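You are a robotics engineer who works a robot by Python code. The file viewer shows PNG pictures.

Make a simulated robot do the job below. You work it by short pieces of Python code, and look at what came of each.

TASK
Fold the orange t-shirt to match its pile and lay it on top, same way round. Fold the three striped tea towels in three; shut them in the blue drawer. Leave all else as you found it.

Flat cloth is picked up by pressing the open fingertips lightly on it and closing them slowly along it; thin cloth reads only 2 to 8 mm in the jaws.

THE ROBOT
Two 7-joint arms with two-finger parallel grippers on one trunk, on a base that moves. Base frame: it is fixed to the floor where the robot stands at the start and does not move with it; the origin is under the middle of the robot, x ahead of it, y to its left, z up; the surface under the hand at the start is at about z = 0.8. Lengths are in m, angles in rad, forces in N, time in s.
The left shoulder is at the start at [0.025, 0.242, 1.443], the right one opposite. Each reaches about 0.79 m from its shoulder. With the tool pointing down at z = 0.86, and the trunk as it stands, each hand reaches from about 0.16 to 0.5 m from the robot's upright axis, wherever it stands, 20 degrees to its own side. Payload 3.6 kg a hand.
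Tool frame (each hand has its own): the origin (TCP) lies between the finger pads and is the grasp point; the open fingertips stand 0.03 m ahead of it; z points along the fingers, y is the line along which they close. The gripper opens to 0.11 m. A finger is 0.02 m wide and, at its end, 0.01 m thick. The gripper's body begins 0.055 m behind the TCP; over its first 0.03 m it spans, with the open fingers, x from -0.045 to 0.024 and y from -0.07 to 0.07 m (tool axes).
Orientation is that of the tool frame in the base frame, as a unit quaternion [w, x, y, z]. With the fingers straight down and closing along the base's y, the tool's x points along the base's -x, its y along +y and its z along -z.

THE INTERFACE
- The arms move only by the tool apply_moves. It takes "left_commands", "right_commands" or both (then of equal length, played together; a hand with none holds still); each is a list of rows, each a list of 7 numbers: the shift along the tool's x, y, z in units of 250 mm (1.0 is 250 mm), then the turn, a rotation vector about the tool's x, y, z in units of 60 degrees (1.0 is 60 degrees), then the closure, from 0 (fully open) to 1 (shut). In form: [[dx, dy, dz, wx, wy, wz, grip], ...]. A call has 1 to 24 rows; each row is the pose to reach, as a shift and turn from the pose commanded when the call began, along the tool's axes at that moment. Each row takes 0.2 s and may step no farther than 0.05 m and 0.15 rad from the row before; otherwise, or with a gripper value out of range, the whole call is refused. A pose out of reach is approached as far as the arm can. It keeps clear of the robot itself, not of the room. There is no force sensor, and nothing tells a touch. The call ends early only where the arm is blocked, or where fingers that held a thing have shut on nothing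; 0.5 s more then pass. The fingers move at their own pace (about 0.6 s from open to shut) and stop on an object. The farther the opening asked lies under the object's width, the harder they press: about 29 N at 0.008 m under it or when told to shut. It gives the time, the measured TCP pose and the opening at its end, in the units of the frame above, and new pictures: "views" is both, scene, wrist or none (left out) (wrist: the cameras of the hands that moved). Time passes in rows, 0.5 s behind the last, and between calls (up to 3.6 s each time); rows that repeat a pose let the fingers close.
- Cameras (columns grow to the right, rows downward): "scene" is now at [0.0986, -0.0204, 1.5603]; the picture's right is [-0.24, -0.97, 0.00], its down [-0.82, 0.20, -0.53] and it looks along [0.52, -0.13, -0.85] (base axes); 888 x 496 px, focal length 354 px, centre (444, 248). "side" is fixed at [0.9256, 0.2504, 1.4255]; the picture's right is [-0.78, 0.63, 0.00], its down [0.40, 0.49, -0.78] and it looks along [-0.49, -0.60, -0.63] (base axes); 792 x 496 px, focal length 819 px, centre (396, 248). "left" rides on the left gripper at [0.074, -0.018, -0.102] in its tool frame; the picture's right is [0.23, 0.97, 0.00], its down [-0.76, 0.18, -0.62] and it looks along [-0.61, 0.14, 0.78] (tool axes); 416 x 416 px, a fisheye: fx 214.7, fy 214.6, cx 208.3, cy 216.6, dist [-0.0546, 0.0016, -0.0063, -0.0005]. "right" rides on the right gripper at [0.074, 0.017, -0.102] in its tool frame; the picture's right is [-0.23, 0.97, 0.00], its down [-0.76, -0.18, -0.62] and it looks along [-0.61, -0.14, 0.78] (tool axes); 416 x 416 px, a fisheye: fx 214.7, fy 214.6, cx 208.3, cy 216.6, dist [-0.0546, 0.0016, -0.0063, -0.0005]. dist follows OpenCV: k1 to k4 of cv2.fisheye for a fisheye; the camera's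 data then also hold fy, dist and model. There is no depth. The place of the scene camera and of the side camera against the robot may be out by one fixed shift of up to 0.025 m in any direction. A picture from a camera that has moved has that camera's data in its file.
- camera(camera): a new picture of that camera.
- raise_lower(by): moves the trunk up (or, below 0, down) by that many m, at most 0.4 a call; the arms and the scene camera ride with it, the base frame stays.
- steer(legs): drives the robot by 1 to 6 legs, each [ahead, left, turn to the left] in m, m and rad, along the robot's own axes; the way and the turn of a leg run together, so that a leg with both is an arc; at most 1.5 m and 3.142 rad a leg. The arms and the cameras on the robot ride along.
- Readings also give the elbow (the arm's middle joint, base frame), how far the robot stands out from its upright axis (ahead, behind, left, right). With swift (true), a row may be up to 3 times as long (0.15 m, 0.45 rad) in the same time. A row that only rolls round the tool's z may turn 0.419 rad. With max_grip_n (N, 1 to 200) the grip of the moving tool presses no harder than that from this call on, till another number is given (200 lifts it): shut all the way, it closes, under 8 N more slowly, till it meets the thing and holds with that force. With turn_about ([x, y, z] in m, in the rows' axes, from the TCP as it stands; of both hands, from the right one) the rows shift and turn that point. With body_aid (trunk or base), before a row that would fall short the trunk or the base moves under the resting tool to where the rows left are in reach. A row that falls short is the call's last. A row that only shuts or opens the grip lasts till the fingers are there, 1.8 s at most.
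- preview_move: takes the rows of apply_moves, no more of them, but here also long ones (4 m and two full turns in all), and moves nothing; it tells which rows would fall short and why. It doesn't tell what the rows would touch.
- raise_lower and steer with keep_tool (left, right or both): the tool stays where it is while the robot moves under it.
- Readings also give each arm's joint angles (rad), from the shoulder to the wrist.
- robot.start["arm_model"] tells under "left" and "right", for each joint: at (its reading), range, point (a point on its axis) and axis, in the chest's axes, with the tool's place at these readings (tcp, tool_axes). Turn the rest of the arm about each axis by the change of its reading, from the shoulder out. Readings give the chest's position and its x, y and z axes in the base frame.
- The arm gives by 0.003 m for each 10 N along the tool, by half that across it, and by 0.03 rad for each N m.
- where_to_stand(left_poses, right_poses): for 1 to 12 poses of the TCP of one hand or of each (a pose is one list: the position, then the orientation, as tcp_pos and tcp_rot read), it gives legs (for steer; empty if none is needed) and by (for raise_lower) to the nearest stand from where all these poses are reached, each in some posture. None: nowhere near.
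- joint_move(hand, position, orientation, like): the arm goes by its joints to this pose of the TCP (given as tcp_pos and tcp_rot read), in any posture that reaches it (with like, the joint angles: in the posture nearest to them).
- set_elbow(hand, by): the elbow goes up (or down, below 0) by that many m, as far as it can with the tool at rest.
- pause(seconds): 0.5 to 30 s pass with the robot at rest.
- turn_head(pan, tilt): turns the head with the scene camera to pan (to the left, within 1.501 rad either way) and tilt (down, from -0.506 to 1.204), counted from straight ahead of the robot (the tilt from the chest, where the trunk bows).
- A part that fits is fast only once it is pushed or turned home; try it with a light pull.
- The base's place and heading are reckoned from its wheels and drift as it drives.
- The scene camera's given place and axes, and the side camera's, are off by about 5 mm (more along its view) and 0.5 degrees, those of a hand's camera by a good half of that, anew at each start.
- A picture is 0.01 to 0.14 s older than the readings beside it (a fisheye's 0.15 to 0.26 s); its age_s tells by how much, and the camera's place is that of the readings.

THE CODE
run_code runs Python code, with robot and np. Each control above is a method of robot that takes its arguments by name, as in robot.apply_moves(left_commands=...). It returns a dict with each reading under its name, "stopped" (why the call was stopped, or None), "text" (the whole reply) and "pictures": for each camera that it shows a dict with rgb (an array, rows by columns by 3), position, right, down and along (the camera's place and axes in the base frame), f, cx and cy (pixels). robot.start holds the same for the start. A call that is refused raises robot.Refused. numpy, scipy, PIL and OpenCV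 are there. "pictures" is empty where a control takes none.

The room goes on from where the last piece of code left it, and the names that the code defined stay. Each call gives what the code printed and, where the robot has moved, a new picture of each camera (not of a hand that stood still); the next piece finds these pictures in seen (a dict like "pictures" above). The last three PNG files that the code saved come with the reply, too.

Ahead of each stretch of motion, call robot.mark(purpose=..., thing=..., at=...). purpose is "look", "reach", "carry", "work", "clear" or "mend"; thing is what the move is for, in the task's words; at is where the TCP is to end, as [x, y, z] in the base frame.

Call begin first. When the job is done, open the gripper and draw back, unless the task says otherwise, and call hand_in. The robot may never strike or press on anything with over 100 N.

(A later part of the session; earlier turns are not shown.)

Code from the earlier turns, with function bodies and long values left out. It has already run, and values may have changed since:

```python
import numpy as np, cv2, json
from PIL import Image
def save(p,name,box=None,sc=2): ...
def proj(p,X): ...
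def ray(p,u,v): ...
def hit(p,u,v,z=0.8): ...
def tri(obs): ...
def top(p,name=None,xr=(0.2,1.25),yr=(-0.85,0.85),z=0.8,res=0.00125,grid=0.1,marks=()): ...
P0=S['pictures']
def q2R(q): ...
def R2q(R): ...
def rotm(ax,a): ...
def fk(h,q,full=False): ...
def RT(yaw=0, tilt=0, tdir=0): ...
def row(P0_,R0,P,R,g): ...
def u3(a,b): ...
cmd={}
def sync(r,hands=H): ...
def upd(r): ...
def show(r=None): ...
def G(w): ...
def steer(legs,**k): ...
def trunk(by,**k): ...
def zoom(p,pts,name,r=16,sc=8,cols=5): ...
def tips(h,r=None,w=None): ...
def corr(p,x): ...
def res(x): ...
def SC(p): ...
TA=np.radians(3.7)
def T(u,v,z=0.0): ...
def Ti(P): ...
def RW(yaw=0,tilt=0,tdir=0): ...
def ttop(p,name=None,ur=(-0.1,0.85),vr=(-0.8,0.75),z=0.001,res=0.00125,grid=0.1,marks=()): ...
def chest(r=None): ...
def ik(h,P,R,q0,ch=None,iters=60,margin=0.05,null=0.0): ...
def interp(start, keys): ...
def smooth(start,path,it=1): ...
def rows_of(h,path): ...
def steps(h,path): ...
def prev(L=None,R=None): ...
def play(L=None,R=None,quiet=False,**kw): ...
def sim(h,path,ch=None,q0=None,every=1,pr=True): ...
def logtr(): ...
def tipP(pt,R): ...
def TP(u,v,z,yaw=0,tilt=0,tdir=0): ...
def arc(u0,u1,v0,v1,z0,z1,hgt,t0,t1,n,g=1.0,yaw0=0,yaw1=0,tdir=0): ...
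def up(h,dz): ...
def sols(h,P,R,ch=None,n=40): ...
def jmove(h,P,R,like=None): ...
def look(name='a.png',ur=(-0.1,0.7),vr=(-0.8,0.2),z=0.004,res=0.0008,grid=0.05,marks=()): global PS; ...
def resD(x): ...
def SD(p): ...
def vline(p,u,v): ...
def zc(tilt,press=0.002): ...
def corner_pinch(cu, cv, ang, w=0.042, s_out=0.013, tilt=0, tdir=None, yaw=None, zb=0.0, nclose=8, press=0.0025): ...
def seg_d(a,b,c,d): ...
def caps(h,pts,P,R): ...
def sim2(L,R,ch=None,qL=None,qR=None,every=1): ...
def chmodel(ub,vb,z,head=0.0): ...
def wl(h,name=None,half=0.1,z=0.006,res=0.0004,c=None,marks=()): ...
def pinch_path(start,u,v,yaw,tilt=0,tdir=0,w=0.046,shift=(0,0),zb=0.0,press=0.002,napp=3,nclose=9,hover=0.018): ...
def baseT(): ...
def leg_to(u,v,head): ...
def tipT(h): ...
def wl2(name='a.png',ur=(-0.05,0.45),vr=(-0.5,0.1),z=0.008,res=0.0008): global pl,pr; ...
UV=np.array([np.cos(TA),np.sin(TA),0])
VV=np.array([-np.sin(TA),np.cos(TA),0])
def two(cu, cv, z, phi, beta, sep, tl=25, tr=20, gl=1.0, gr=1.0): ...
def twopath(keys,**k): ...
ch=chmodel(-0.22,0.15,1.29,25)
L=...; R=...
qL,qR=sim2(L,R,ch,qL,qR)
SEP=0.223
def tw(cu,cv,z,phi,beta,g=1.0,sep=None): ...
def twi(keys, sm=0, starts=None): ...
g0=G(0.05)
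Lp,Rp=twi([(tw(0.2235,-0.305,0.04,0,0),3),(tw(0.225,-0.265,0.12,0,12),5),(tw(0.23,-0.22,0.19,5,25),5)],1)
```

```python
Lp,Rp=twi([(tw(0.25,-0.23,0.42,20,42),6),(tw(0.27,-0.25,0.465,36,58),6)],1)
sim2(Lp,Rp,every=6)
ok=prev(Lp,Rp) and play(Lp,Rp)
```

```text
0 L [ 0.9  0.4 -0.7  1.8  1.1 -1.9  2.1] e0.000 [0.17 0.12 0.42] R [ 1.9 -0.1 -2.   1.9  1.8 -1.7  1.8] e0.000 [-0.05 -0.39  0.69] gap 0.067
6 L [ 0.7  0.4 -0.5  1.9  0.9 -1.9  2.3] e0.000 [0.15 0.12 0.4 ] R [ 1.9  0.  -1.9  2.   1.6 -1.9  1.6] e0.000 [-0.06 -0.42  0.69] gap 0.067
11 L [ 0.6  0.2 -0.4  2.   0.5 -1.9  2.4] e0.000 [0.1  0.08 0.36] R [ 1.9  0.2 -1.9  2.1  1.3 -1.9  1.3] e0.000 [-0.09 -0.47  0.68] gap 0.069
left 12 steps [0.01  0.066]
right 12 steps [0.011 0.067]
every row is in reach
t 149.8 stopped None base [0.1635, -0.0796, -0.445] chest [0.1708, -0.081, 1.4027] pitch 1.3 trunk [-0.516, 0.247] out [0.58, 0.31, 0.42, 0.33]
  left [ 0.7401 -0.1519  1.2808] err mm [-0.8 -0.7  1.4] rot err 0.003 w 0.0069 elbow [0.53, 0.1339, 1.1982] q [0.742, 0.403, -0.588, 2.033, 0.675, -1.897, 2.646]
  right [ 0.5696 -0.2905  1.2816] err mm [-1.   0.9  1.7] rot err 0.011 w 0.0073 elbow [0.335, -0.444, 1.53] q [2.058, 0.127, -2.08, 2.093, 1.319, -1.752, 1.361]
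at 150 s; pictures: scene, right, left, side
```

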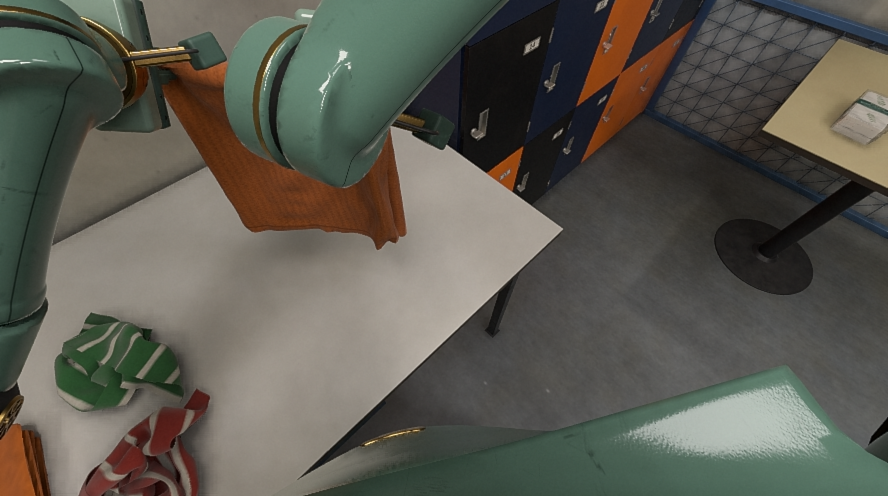

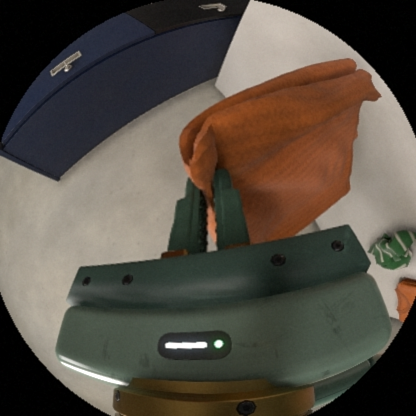

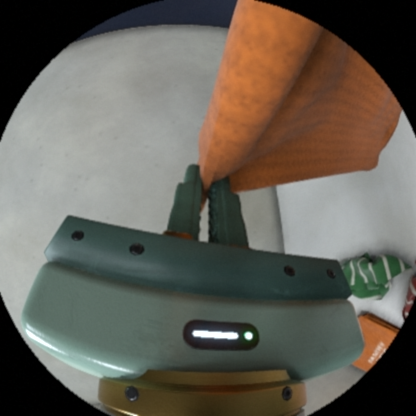

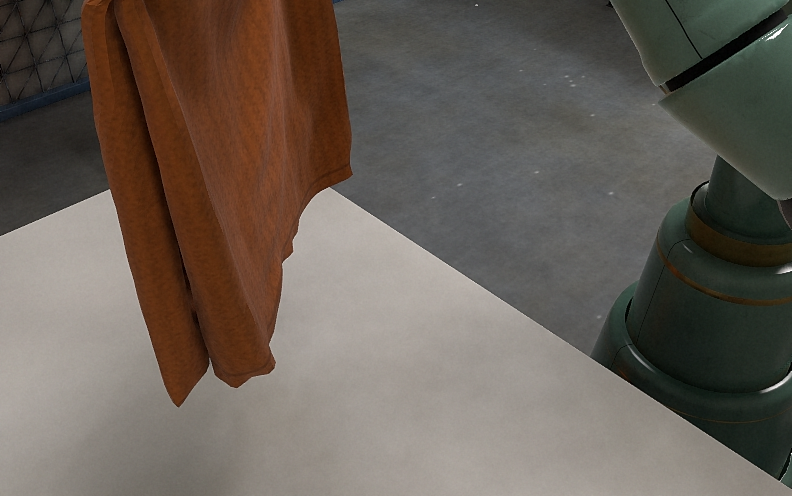

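```python
def legs_to(way):
    u0,v0,h0=baseT(); out=[]
    for u,v,hd in way:
        a=np.radians(h0); du,dv=u-u0,v-v0; th=np.radians(hd-h0)
        x=du*np.cos(a)+dv*np.sin(a); y=-du*np.sin(a)+dv*np.cos(a)
        if abs(th)>1e-3:
            k=(th/2)/np.sin(th/2); x,y=k*(x*np.cos(th/2)+y*np.sin(th/2)),k*(-x*np.sin(th/2)+y*np.cos(th/2))
        out.append([float(x),float(y),float(th)]); u0,v0,h0=u,v,hd
    return out
r=steer(legs_to([(-0.237,0.03,-2),(-0.225,0.125,25)])); print(baseT(),tipT('left'),tipT('right'))
```

```text
t 155.1 stopped None base [0.1646, 0.1191, 0.46] chest [0.1695, 0.1193, 1.4028] pitch 1.3 trunk [-0.516, 0.247] out [0.58, 0.3, 0.42, 0.33]
  left [0.5732 0.5269 1.2808] err mm [0. 0. 0.] rot err 0.0 w 0.0069 elbow [0.219, 0.5349, 1.198] q [0.74, 0.403, -0.588, 2.035, 0.675, -1.897, 2.644]
  right [0.5797 0.3068 1.2812] err mm [0. 0. 0.] rot err 0.0 w 0.0073 elbow [0.5571, 0.028, 1.5299] q [2.058, 0.126, -2.082, 2.091, 1.319, -1.754, 1.365]
(np.float64(-0.2212360449187106), np.float64(0.13365546164944508), np.float64(22.656058576017866)) [0.23621516 0.52627797 0.4663745 ] [0.22942424 0.30380892 0.46649927]
at 155 s; pictures: scene, right, left, side
```

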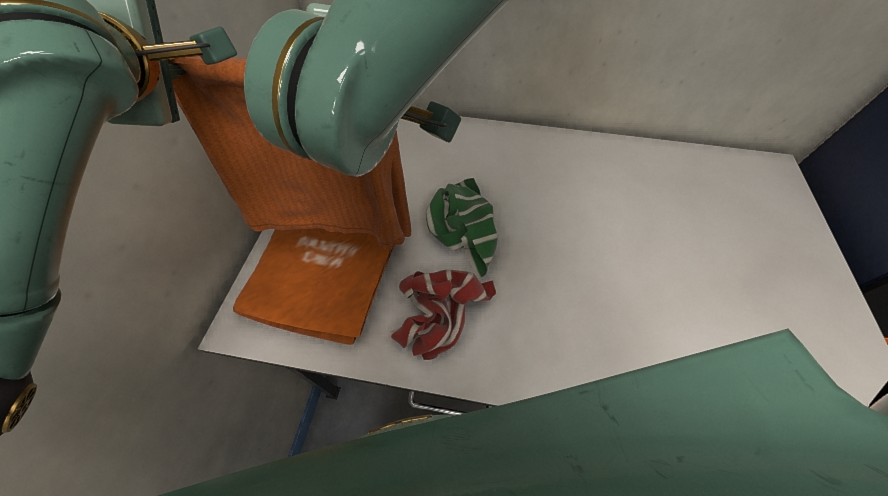

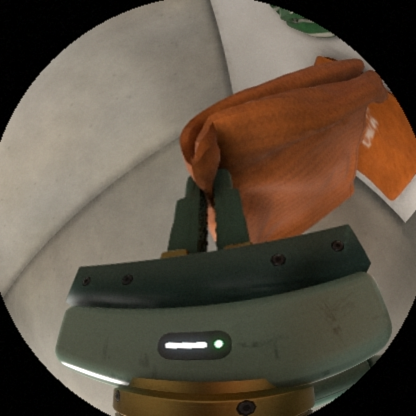

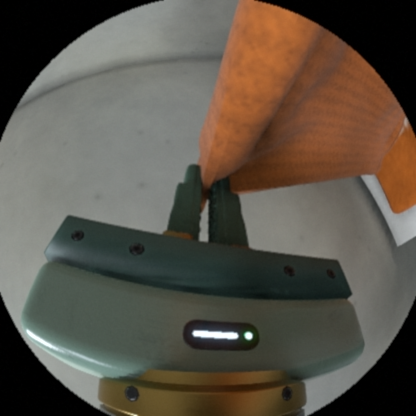

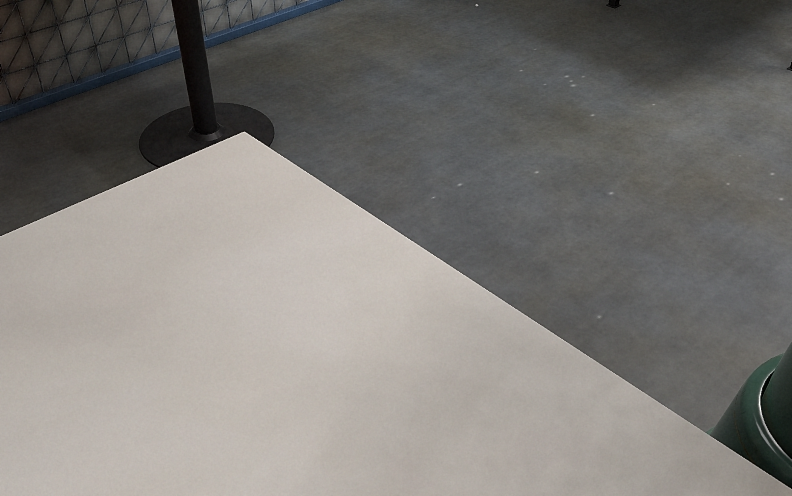

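```python
sraw=robot.camera(camera='scene')['pictures']['scene']; PS=SC(sraw)
pl=robot.camera(camera='left')['pictures']['left']; pr=robot.camera(camera='right')['pictures']['right']
kw=dict(ur=(-0.1,0.85),vr=(-0.05,0.8),z=0.0,res=0.0012,grid=0.1)
Image.fromarray(np.hstack([ttop(PS,None,**kw),ttop(pr,None,**kw)])).save('a.png')
Image.fromarray(np.hstack([ttop(SC(P0['scene']),None,**kw),ttop(pl,None,**kw)])).save('b.png')
```

```text
at 157 s; pictures: a.png, b.png
```

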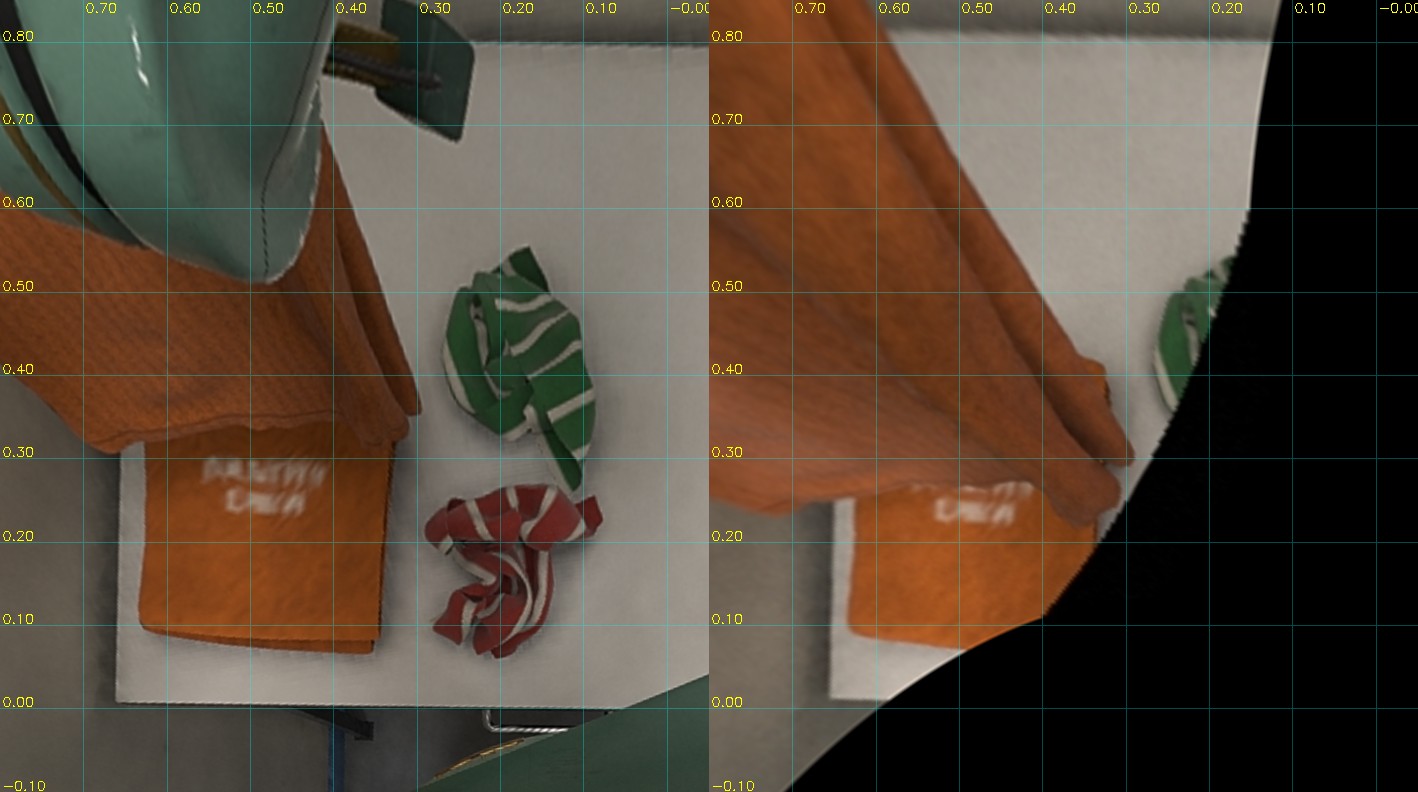

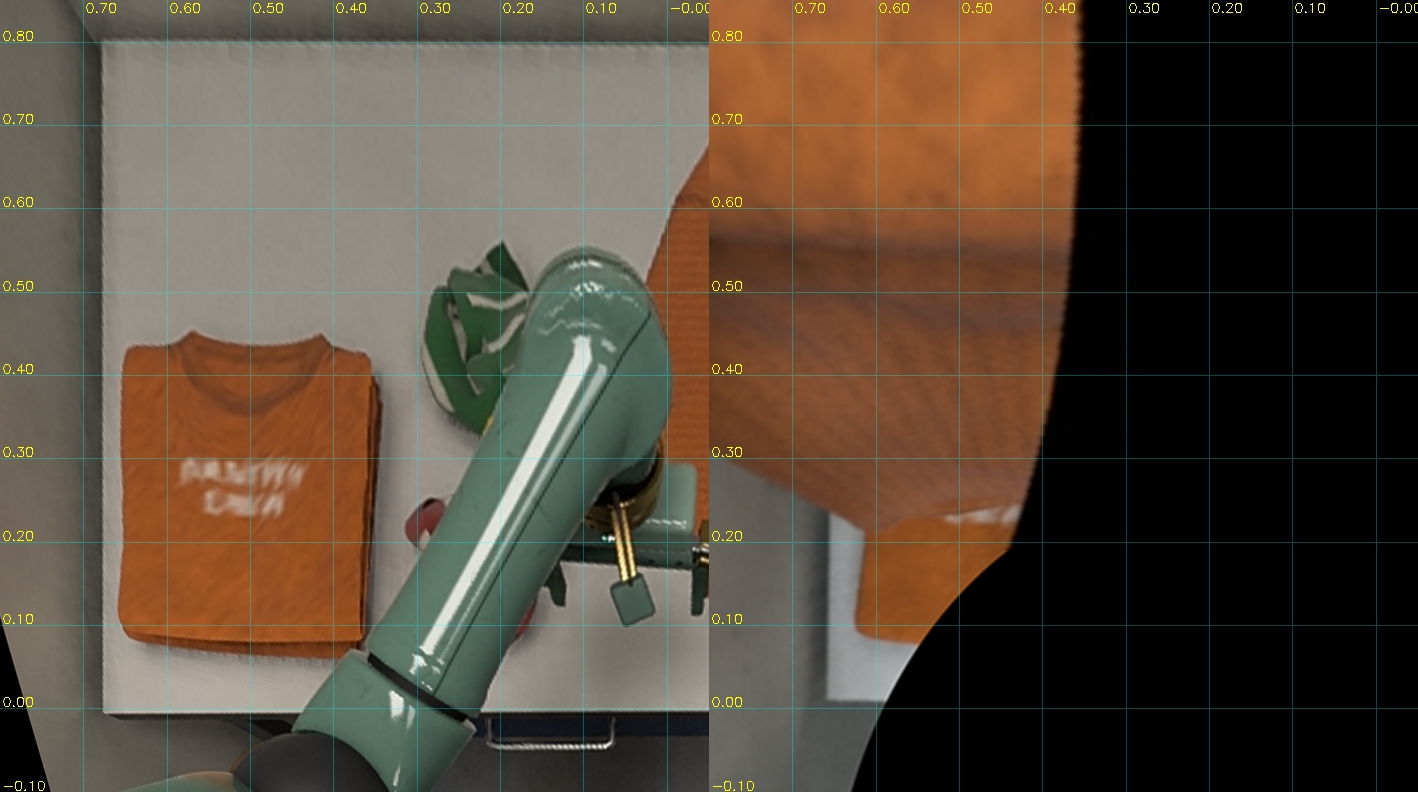

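```python
Lp,Rp=twi([(tw(0.405,0.468,0.485,87.7,68),12)],2)
qL,qR=sim2(Lp,Rp,every=6)
if prev(Lp,Rp) and play(Lp,Rp):
    r=trunk(-0.11); logtr(); print(tipT('left'),tipT('right'))
    PS=SC(robot.camera(camera='scene')['pictures']['scene']); pr=robot.camera(camera='right')['pictures']['right']
    kw=dict(ur=(-0.05,0.65),vr=(0.15,0.75),z=0.025,res=0.0009,grid=0.05)
    Image.fromarray(np.hstack([ttop(PS,None,**kw),ttop(pr,None,**kw)])).save('a.png')
```

```text
0 L [ 0.7  0.3 -0.5  2.   0.6 -1.8  2.6] e0.000 [-0.13  0.53  0.39] R [ 2.   0.2 -2.1  2.   1.3 -1.8  1.3] e0.000 [0.17 0.01 0.72] gap 0.069
6 L [ 0.8  0.2 -0.4  1.6  0.4 -1.4  2.3] e0.000 [-0.09  0.49  0.41] R [ 1.8  0.2 -1.9  1.8  1.  -1.7  0.9] e0.000 [ 0.19 -0.    0.66] gap 0.069
11 L [ 1.   0.1 -0.4  1.2  0.2 -1.1  2.2] e0.000 [-0.05  0.48  0.45] R [ 1.7  0.2 -1.8  1.5  0.9 -1.5  0.7] e0.000 [0.2  0.01 0.62] gap 0.069
left 12 steps [0.015 0.015]
right 12 steps [0.015 0.014]
every row is in reach
t 160.4 stopped None base [0.1646, 0.1191, 0.46] chest [0.17, 0.12, 1.4029] pitch 1.4 trunk [-0.516, 0.247] out [0.76, 0.3, 0.37, 0.32]
  left [0.7397 0.5919 1.2959] err mm [-0.6  0.6  0.7] rot err 0.002 w 0.0069 elbow [0.305, 0.52, 1.2761] q [1.098, 0.243, -0.735, 1.19, 0.368, -1.093, 2.424]
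  right [0.7448 0.3713 1.2953] err mm [ 0.   0.5 -0.3] rot err 0.005 w 0.0073 elbow [0.5711, 0.038, 1.4811] q [1.895, 0.115, -2.131, 1.47, 0.967, -1.33, 0.862]
t 162.3 stopped None base [0.1646, 0.1191, 0.46] chest [0.184, 0.1269, 1.2937] pitch 3.9 trunk [-0.406, 0.357] out [0.76, 0.3, 0.3, 0.35]
  left [0.7395 0.5913 1.1867] err mm [0. 0. 0.] rot err 0.0 w 0.0069 elbow [0.3461, 0.4072, 1.116] q [0.932, -0.208, 0.019, 1.295, 0.03, -1.1, 1.773]
  right [0.7446 0.3713 1.1865] err mm [0. 0. 0.] rot err 0.0 w 0.0073 elbow [0.598, 0.015, 1.215] q [1.365, 0.23, -1.333, 1.55, 0.632, -1.682, 0.41]
TR [1.294 0.021 3.945]
[0.40858724 0.57948992 0.37646344] [0.40035485 0.35718131 0.37599704]
at 162 s; pictures: scene, right, left, side, a.png
```

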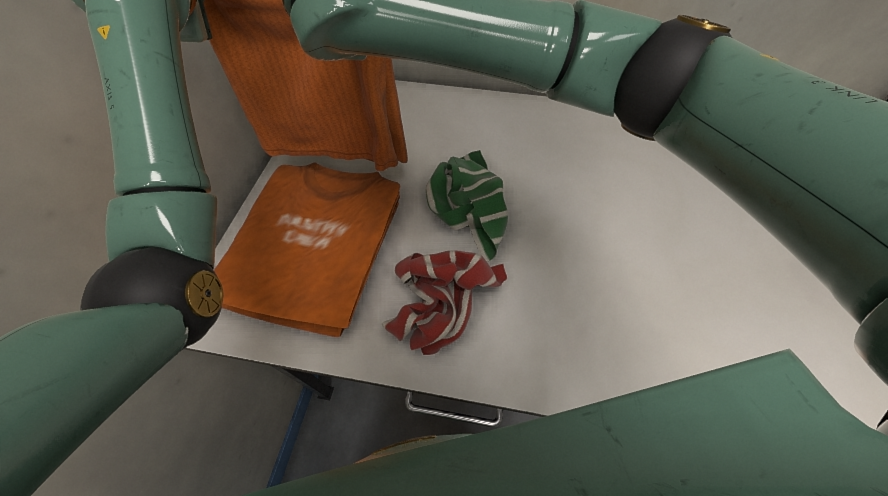

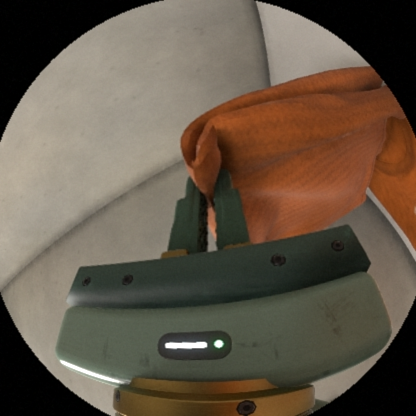

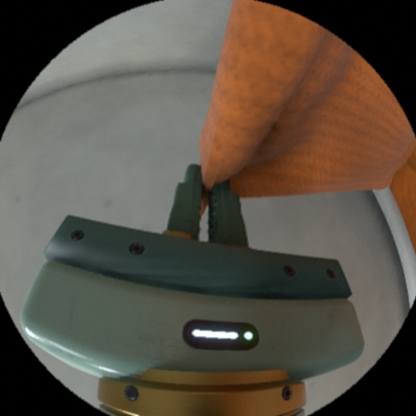

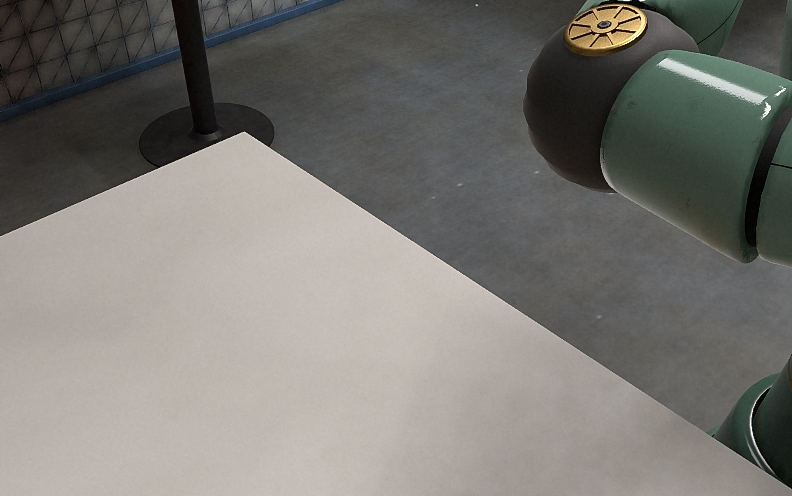

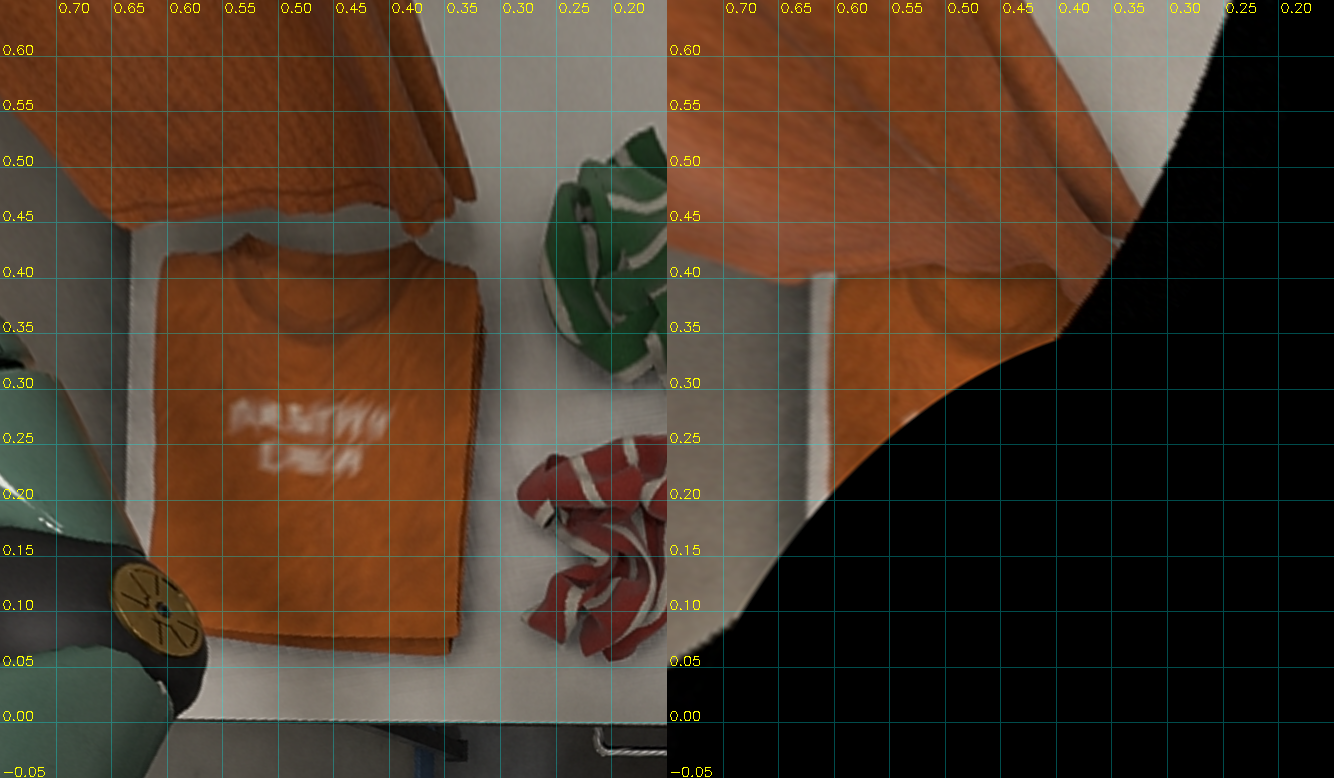

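```python
robot.mark(purpose='carry',thing='orange t-shirt',at=list(T(0.09,0.585,0.07)))
Lp,Rp=twi([(tw(0.388,0.470,0.368,87.7,68),3),(tw(0.362,0.471,0.336,87.7,66),3),(tw(0.25,0.476,0.21,87.7,58),9),(tw(0.175,0.479,0.13,87.7,53),6)],1)
L2,R2=twi([(tw(0.103,0.482,0.054,87.7,50),6),(tw(0.04,0.482,0.06,87.7,45),4)],0,(Lp[-1],Rp[-1]))
sim2(Lp+L2,Rp+R2,every=5)
if prev(Lp+L2,Rp+R2):
    play(Lp,Rp); look(ur=(-0.05,0.65),vr=(0.15,0.75),z=0.03,res=0.0008)
```

```text
0 L [ 0.9 -0.2 -0.   1.3  0.1 -1.1  1.8] e0.000 [-0.03  0.42  0.31] R [ 1.4  0.2 -1.3  1.6  0.6 -1.7  0.4] e0.000 [0.2  0.   0.41] gap 0.068
5 L [ 0.8 -0.  -0.2  1.5  0.2 -1.2  1.9] e0.000 [-0.07  0.44  0.27] R [ 1.3  0.2 -1.3  1.6  0.6 -1.8  0.5] e0.000 [0.19 0.01 0.38] gap 0.069
10 L [ 0.5  0.  -0.2  1.7  0.2 -1.2  1.9] e0.000 [-0.13  0.45  0.23] R [ 1.1  0.2 -1.4  1.7  0.6 -1.9  0.7] e0.000 [0.17 0.01 0.34] gap 0.069
15 L [ 0.3  0.1 -0.2  1.8  0.2 -1.2  1.9] e0.000 [-0.19  0.44  0.2 ] R [ 0.9  0.1 -1.5  1.7  0.5 -2.   0.8] e0.000 [0.13 0.02 0.29] gap 0.069
20 L [ 0.1  0.2 -0.1  1.9  0.2 -1.1  1.9] e0.000 [-0.26  0.44  0.19] R [ 0.8  0.  -1.5  1.6  0.4 -2.   0.8] e0.000 [0.09 0.02 0.26] gap 0.069
25 L [-0.1  0.2 -0.1  1.9  0.2 -0.9  1.8] e0.000 [-0.32  0.43  0.19] R [ 0.7 -0.1 -1.6  1.5  0.3 -1.9  0.9] e0.000 [0.05 0.03 0.23] gap 0.069
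30 L [-0.3  0.3 -0.   2.   0.2 -1.   1.8] e0.000 [-0.38  0.43  0.2 ] R [ 0.5 -0.1 -1.6  1.5  0.2 -2.   0.9] e0.000 [-0.    0.03  0.21] gap 0.069
left 31 steps [0.018 0.022]
right 31 steps [0.018 0.022]
every row is in reach
t 167.3 stopped None base [0.1646, 0.1191, 0.46] chest [0.1848, 0.127, 1.2926] pitch 4.0 trunk [-0.406, 0.357] out [0.56, 0.3, 0.31, 0.3]
  left [0.5144 0.5875 0.9453] err mm [ 0.8 -0.1 -1.1] rot err 0.004 w 0.0069 elbow [0.1279, 0.376, 0.981] q [0.108, 0.017, 0.014, 1.873, 0.227, -1.077, 1.646]
  right [0.5186 0.3668 0.9459] err mm [ 0.4 -0.2 -1.1] rot err 0.002 w 0.0073 elbow [0.4931, 0.0331, 1.0638] q [0.822, 0.03, -1.555, 1.642, 0.436, -1.981, 0.885]
at 167 s; pictures: scene, right, left, side, a.png
```

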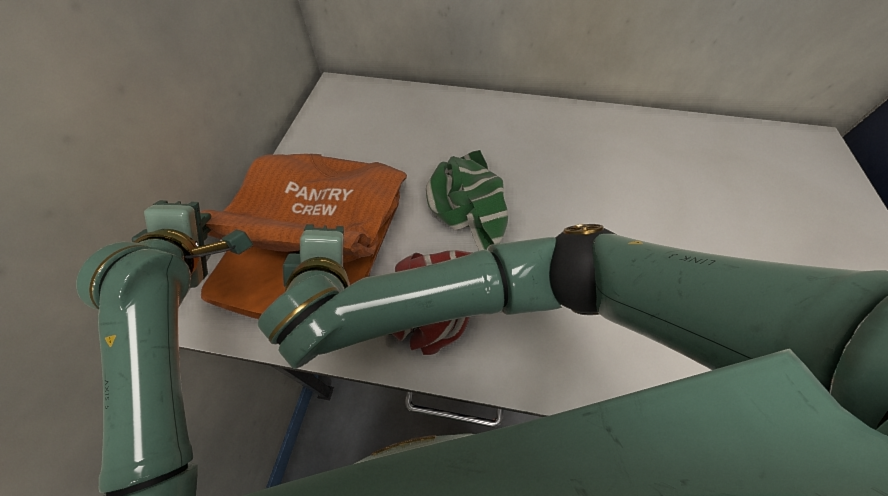

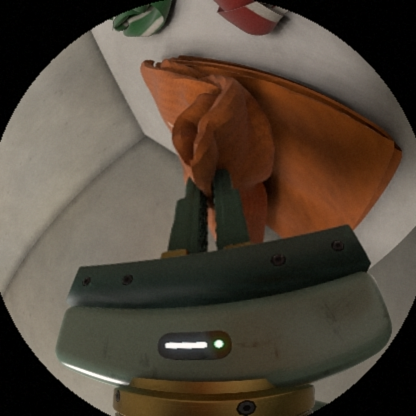

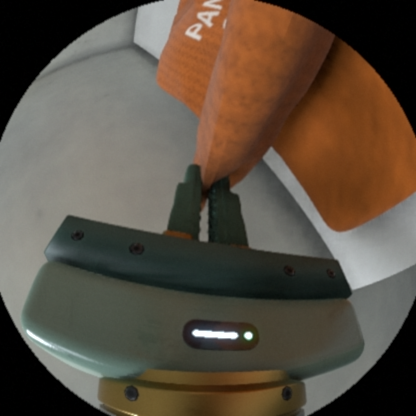

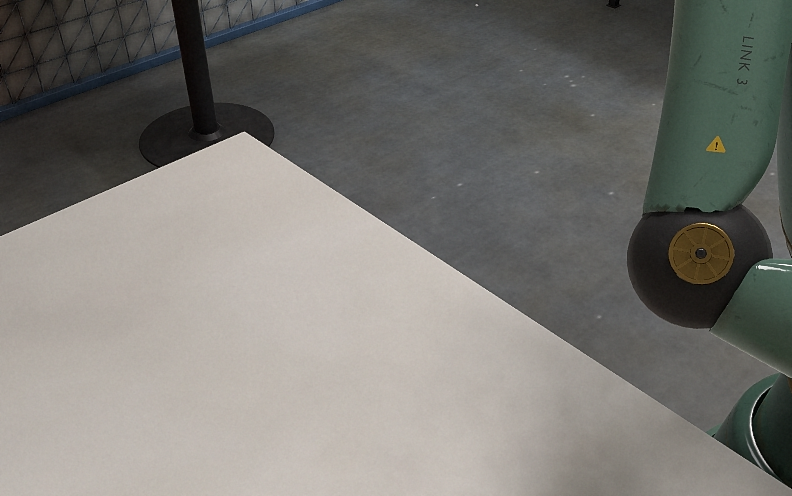

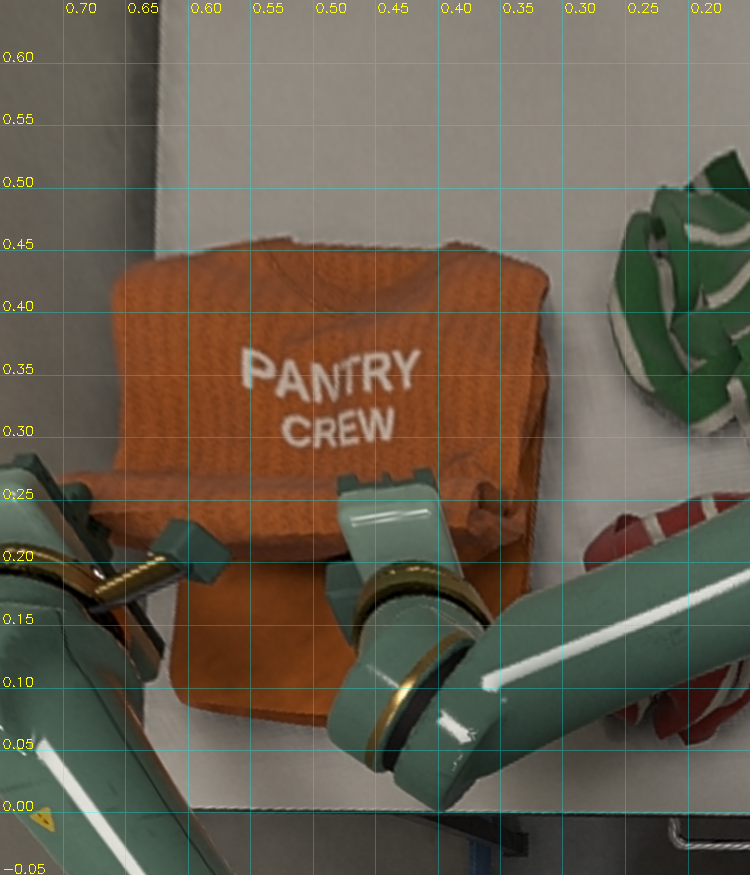

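```python
pl=robot.camera(camera='left')['pictures']['left']; pr=robot.camera(camera='right')['pictures']['right']
save(PS,'a.png',(190,130,430,330),5); save(pl,'b.png',(120,0,360,200),5); save(pr,'c.png',(120,30,360,230),5)
```

```text
at 168 s; pictures: a.png, b.png, c.png
```

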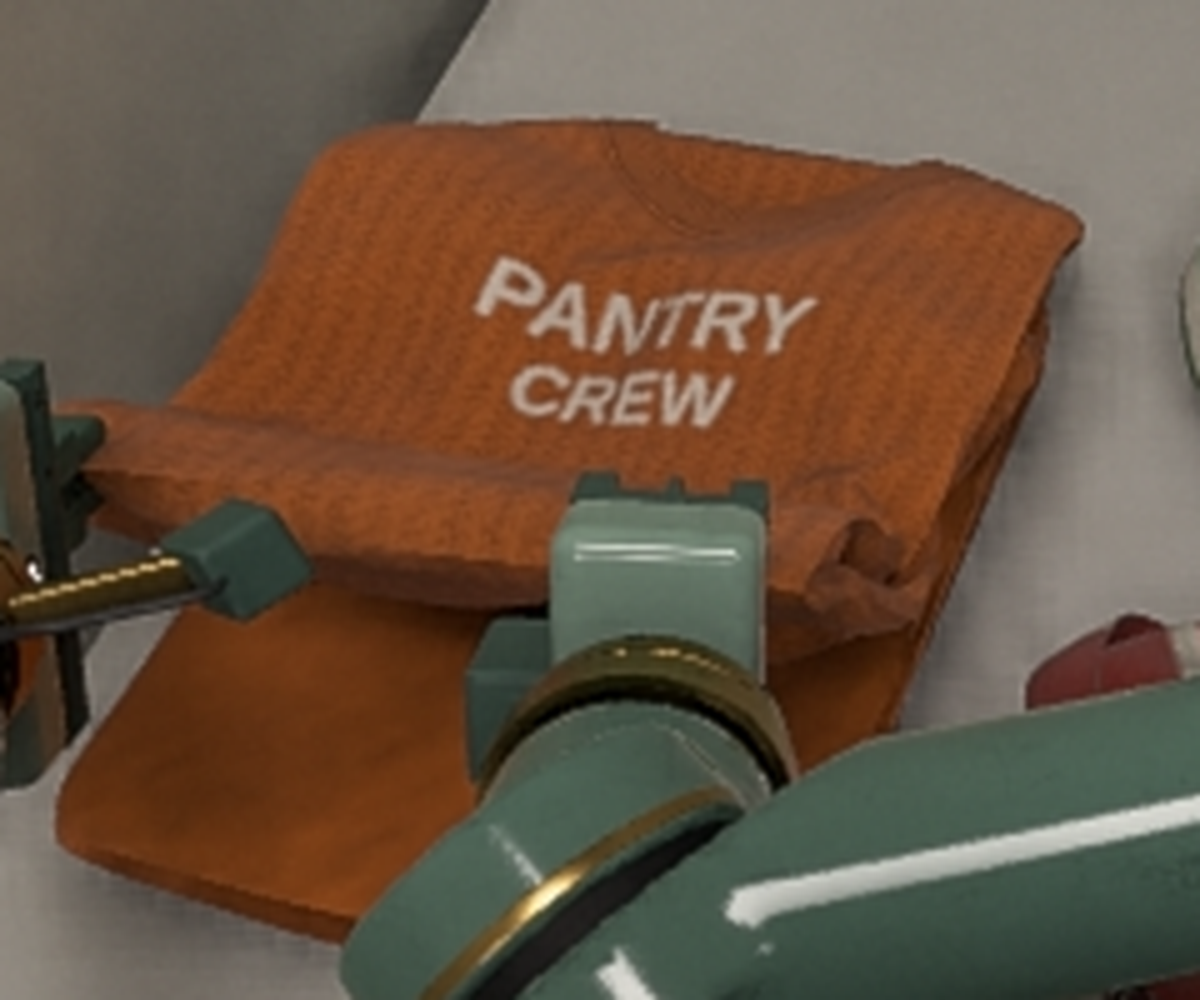

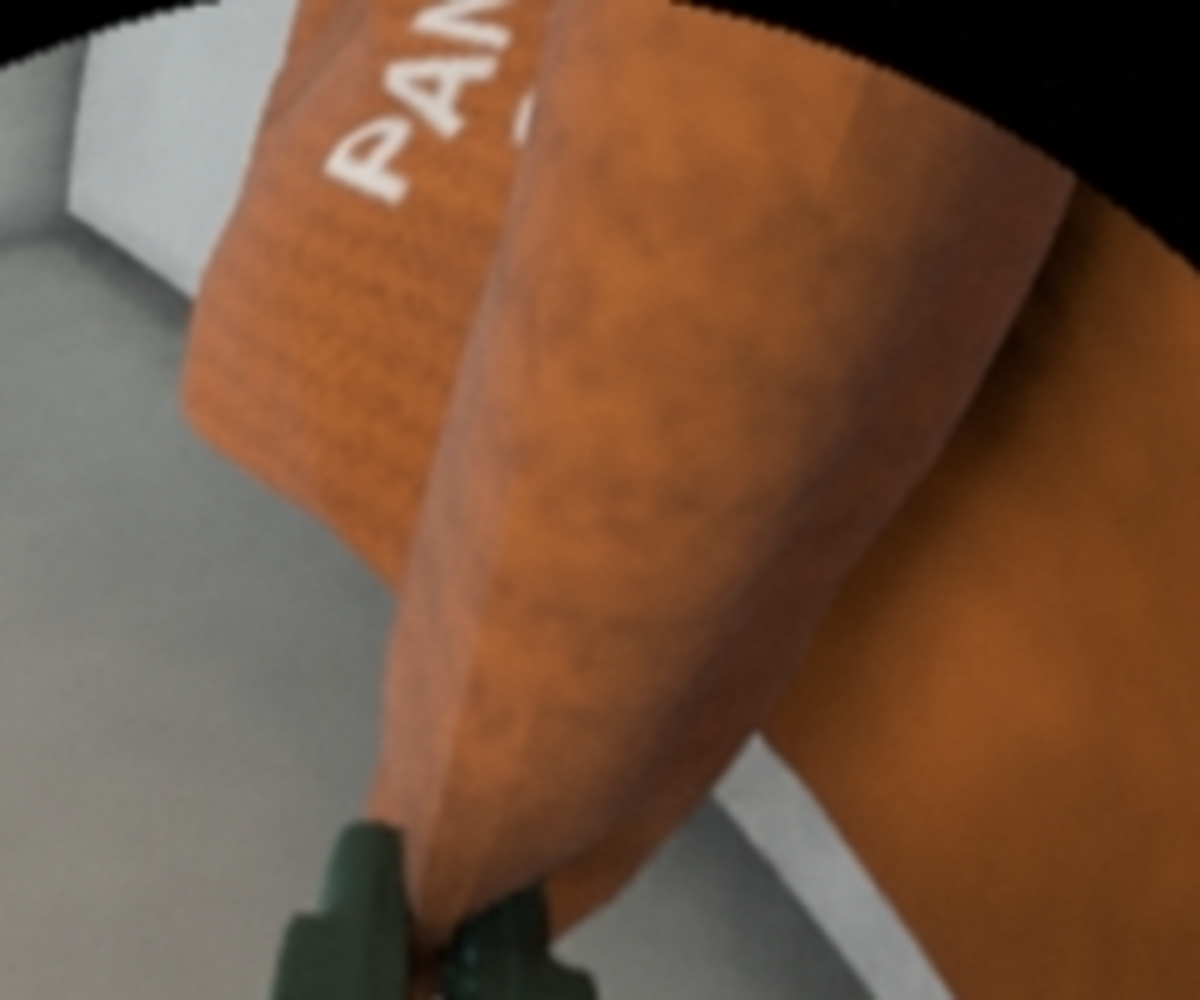

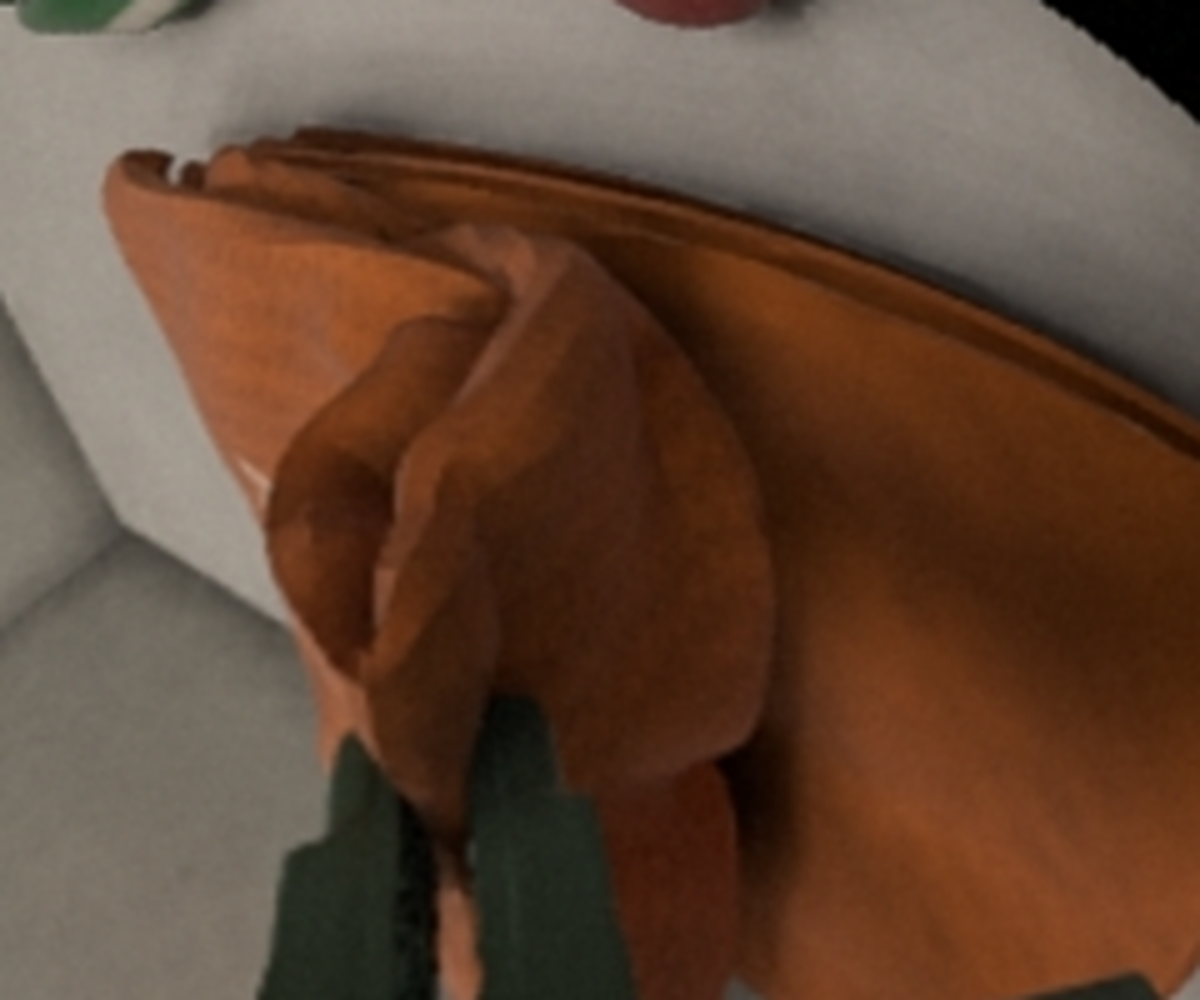

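```python
def zp(p,x0,y0,s): return lambda a,b:(p,x0+(a+0.5)/s-0.5,y0+(b+0.5)/s-0.5)
fs=zp(PS,190,130,5); fl=zp(pl,120,0,5); fr=zp(pr,120,30,5)
for n,o in {'P top':[fs(502,258),fl(325,172)],'P foot':[fs(476,313),fl(398,205)],'A foot':[fs(530,330),fl(455,135)],'left shoulder':[fs(330,150),fl(187,405)],'right shoulder':[fs(1080,228),fr(115,170)],'pile near left':[fs(60,835),(pl,339,231)]}.items():
    X_,e=tri(o); print(n,Ti(X_).round(3),np.round(e,3))
```

```text
P top [0.33  0.519 0.081] [0.001 0.001]
P foot [0.306 0.522 0.077] [0.001 0.001]
A foot [0.308 0.504 0.066] [0. 0.]
left shoulder [0.362 0.598 0.095] [0. 0.]
right shoulder [0.417 0.311 0.041] [0.001 0.001]
pile near left [0.093 0.611 0.023] [0. 0.]
at 168 s; pictures: none, as the robot has not moved
```

```python
robot.mark(purpose='mend',thing='orange t-shirt',at=list(T(0.12,0.585,0.10)))
Lp,Rp=twi([(tw(0.27,0.474,0.27,87.7,60),6),(tw(0.37,0.468,0.385,87.7,68),6),(tw(0.455,0.463,0.385,87.7,70),6),(tw(0.46,0.463,0.375,87.7,70),2)],1)
L2,R2=twi([(tw(0.435,0.464,0.33,87.7,68),4),(tw(0.36,0.468,0.285,87.7,64),6),(tw(0.26,0.473,0.215,87.7,58),7),(tw(0.165,0.479,0.135,87.7,53),7)],1,(Lp[-1],Rp[-1]))
sim2(Lp+L2,Rp+R2,every=6)
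if prev(Lp+L2,Rp+R2):
    play(Lp,Rp,quiet=True) and play(L2,R2); look(ur=(-0.05,0.65),vr=(0.15,0.75),z=0.05,res=0.0008)
```

```text
0 L [ 0.2  0.   0.   1.9  0.2 -1.1  1.7] e0.000 [-0.22  0.4   0.18] R [ 0.9  0.  -1.5  1.7  0.5 -2.   0.8] e0.000 [0.11 0.02 0.27] gap 0.069
6 L [ 0.5 -0.  -0.1  1.8  0.3 -1.3  1.9] e0.000 [-0.12  0.43  0.23] R [ 1.1  0.1 -1.3  1.8  0.6 -2.   0.6] e0.000 [0.16 0.02 0.33] gap 0.069
12 L [ 0.9 -0.  -0.2  1.4  0.2 -1.2  2. ] e0.000 [-0.04  0.45  0.3 ] R [ 1.3  0.2 -1.3  1.6  0.6 -1.8  0.4] e0.000 [0.2  0.01 0.4 ] gap 0.069
18 L [ 1.1 -0.1 -0.3  0.9  0.1 -0.9  2.1] e0.000 [-0.    0.46  0.36] R [ 1.4  0.2 -1.3  1.4  0.5 -1.5  0.3] e0.000 [0.21 0.   0.42] gap 0.069
24 L [ 0.9 -0.  -0.3  1.1  0.1 -1.   2.1] e0.000 [-0.04  0.46  0.31] R [ 1.3  0.2 -1.3  1.5  0.5 -1.5  0.4] e0.000 [ 0.2  -0.    0.39] gap 0.069
30 L [ 0.7  0.1 -0.3  1.5  0.2 -1.1  2. ] e0.000 [-0.1   0.46  0.25] R [ 1.1  0.2 -1.3  1.6  0.5 -1.8  0.5] e0.000 [0.18 0.   0.34] gap 0.069
36 L [ 0.4  0.1 -0.2  1.8  0.2 -1.2  2. ] e0.000 [-0.17  0.46  0.21] R [ 0.9  0.1 -1.4  1.7  0.5 -1.9  0.6] e0.000 [0.14 0.01 0.29] gap 0.069
42 L [ 0.1  0.2 -0.2  1.9  0.2 -1.1  1.9] e0.000 [-0.26  0.45  0.19] R [ 0.7  0.  -1.4  1.7  0.4 -2.   0.8] e0.000 [0.09 0.02 0.25] gap 0.069
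43 L [ 0.1  0.2 -0.1  1.9  0.2 -1.1  1.9] e0.000 [-0.27  0.45  0.19] R [ 0.7  0.  -1.5  1.7  0.3 -2.   0.8] e0.000 [0.08 0.02 0.24] gap 0.069
left 44 steps [0.028 0.023]
right 44 steps [0.028 0.023]
every row is in reach
t 177.6 stopped None base [0.1646, 0.1191, 0.46] chest [0.1847, 0.1271, 1.293] pitch 4.0 trunk [-0.406, 0.357] out [0.55, 0.3, 0.31, 0.3]
  left [0.5046 0.5872 0.9498] err mm [ 1.   0.3 -1.6] rot err 0.003 w 0.0066 elbow [0.114, 0.3849, 0.9809] q [0.084, 0.068, -0.012, 1.913, 0.239, -1.1, 1.707]
  right [0.5086 0.3664 0.9516] err mm [ 0.4  0.  -0.4] rot err 0.008 w 0.0073 elbow [0.4791, 0.0322, 1.054] q [0.766, 0.014, -1.506, 1.662, 0.401, -2.016, 0.845]
at 178 s; pictures: scene, right, left, side, a.png
```

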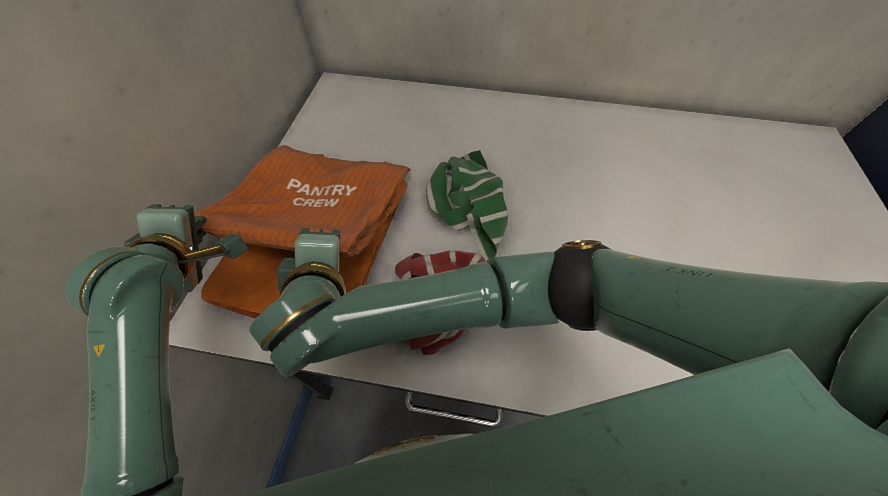

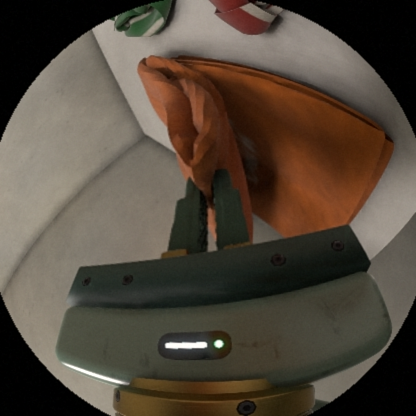

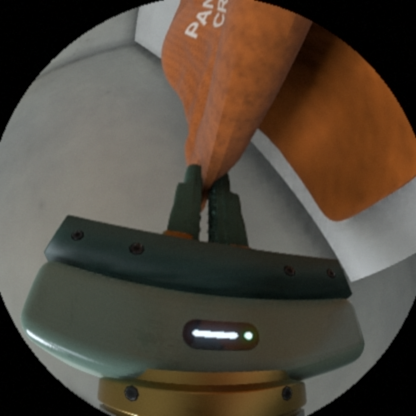

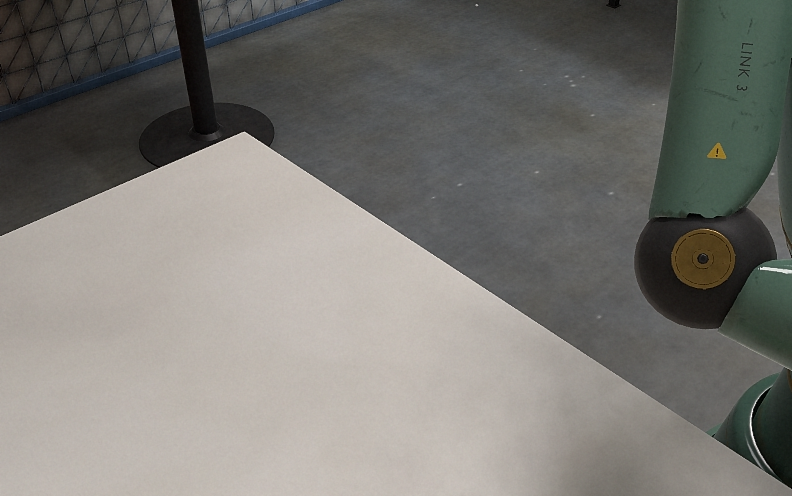

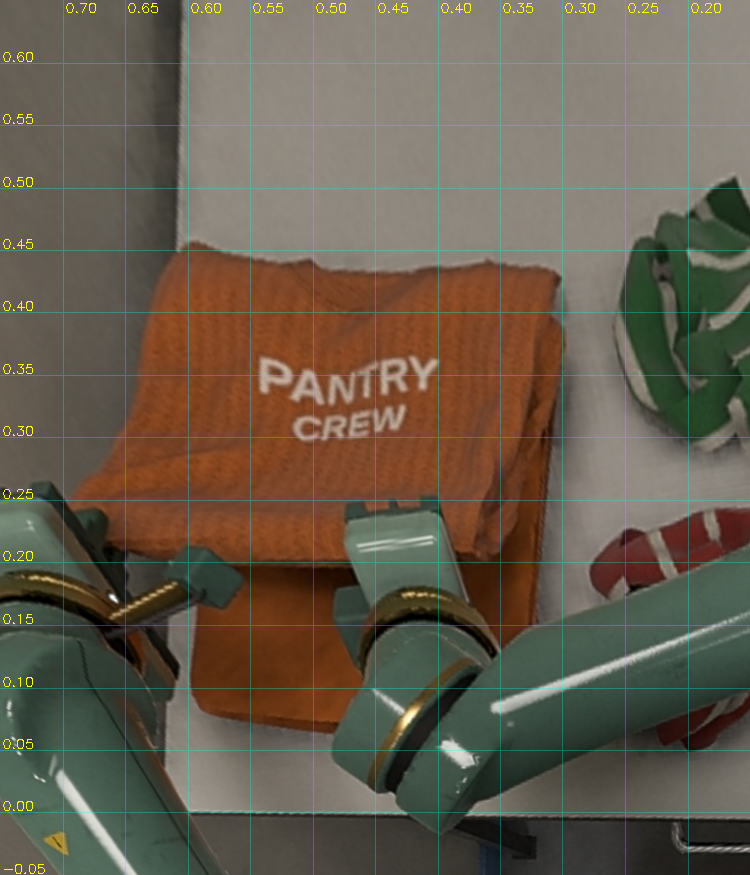

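```python
robot.mark(purpose='carry',thing='orange t-shirt',at=list(T(0.09,0.585,0.07)))
Lp,Rp=twi([(tw(0.115,0.481,0.085,87.7,52),5),(tw(0.098,0.482,0.052,87.7,52),4)],1)
if prev(Lp,Rp):
    play(Lp,Rp); look(ur=(-0.05,0.65),vr=(0.15,0.75),z=0.05,res=0.0008)
    pl=robot.camera(camera='left')['pictures']['left']; pr=robot.camera(camera='right')['pictures']['right']
    save(pr,'c.png',(100,0,400,260),4)
```

```text
left 9 steps [0.014 0.003]
right 9 steps [0.014 0.003]
every row is in reach
t 179.9 stopped None base [0.1646, 0.1191, 0.46] chest [0.1838, 0.1265, 1.293] pitch 4.0 trunk [-0.406, 0.357] out [0.49, 0.3, 0.34, 0.3]
  left [0.4383 0.5859 0.8708] err mm [1.4 0.3 2.1] rot err 0.015 w 0.0069 elbow [0.044, 0.3751, 0.983] q [-0.136, 0.136, 0.017, 1.848, 0.192, -0.768, 1.635]
  right [0.4414 0.3641 0.869 ] err mm [-0.1 -1.  -0.4] rot err 0.004 w 0.0073 elbow [0.4319, 0.0419, 1.0297] q [0.639, -0.082, -1.676, 1.445, 0.246, -1.915, 0.993]
at 180 s; pictures: scene, right, left, side, a.png, c.png
```

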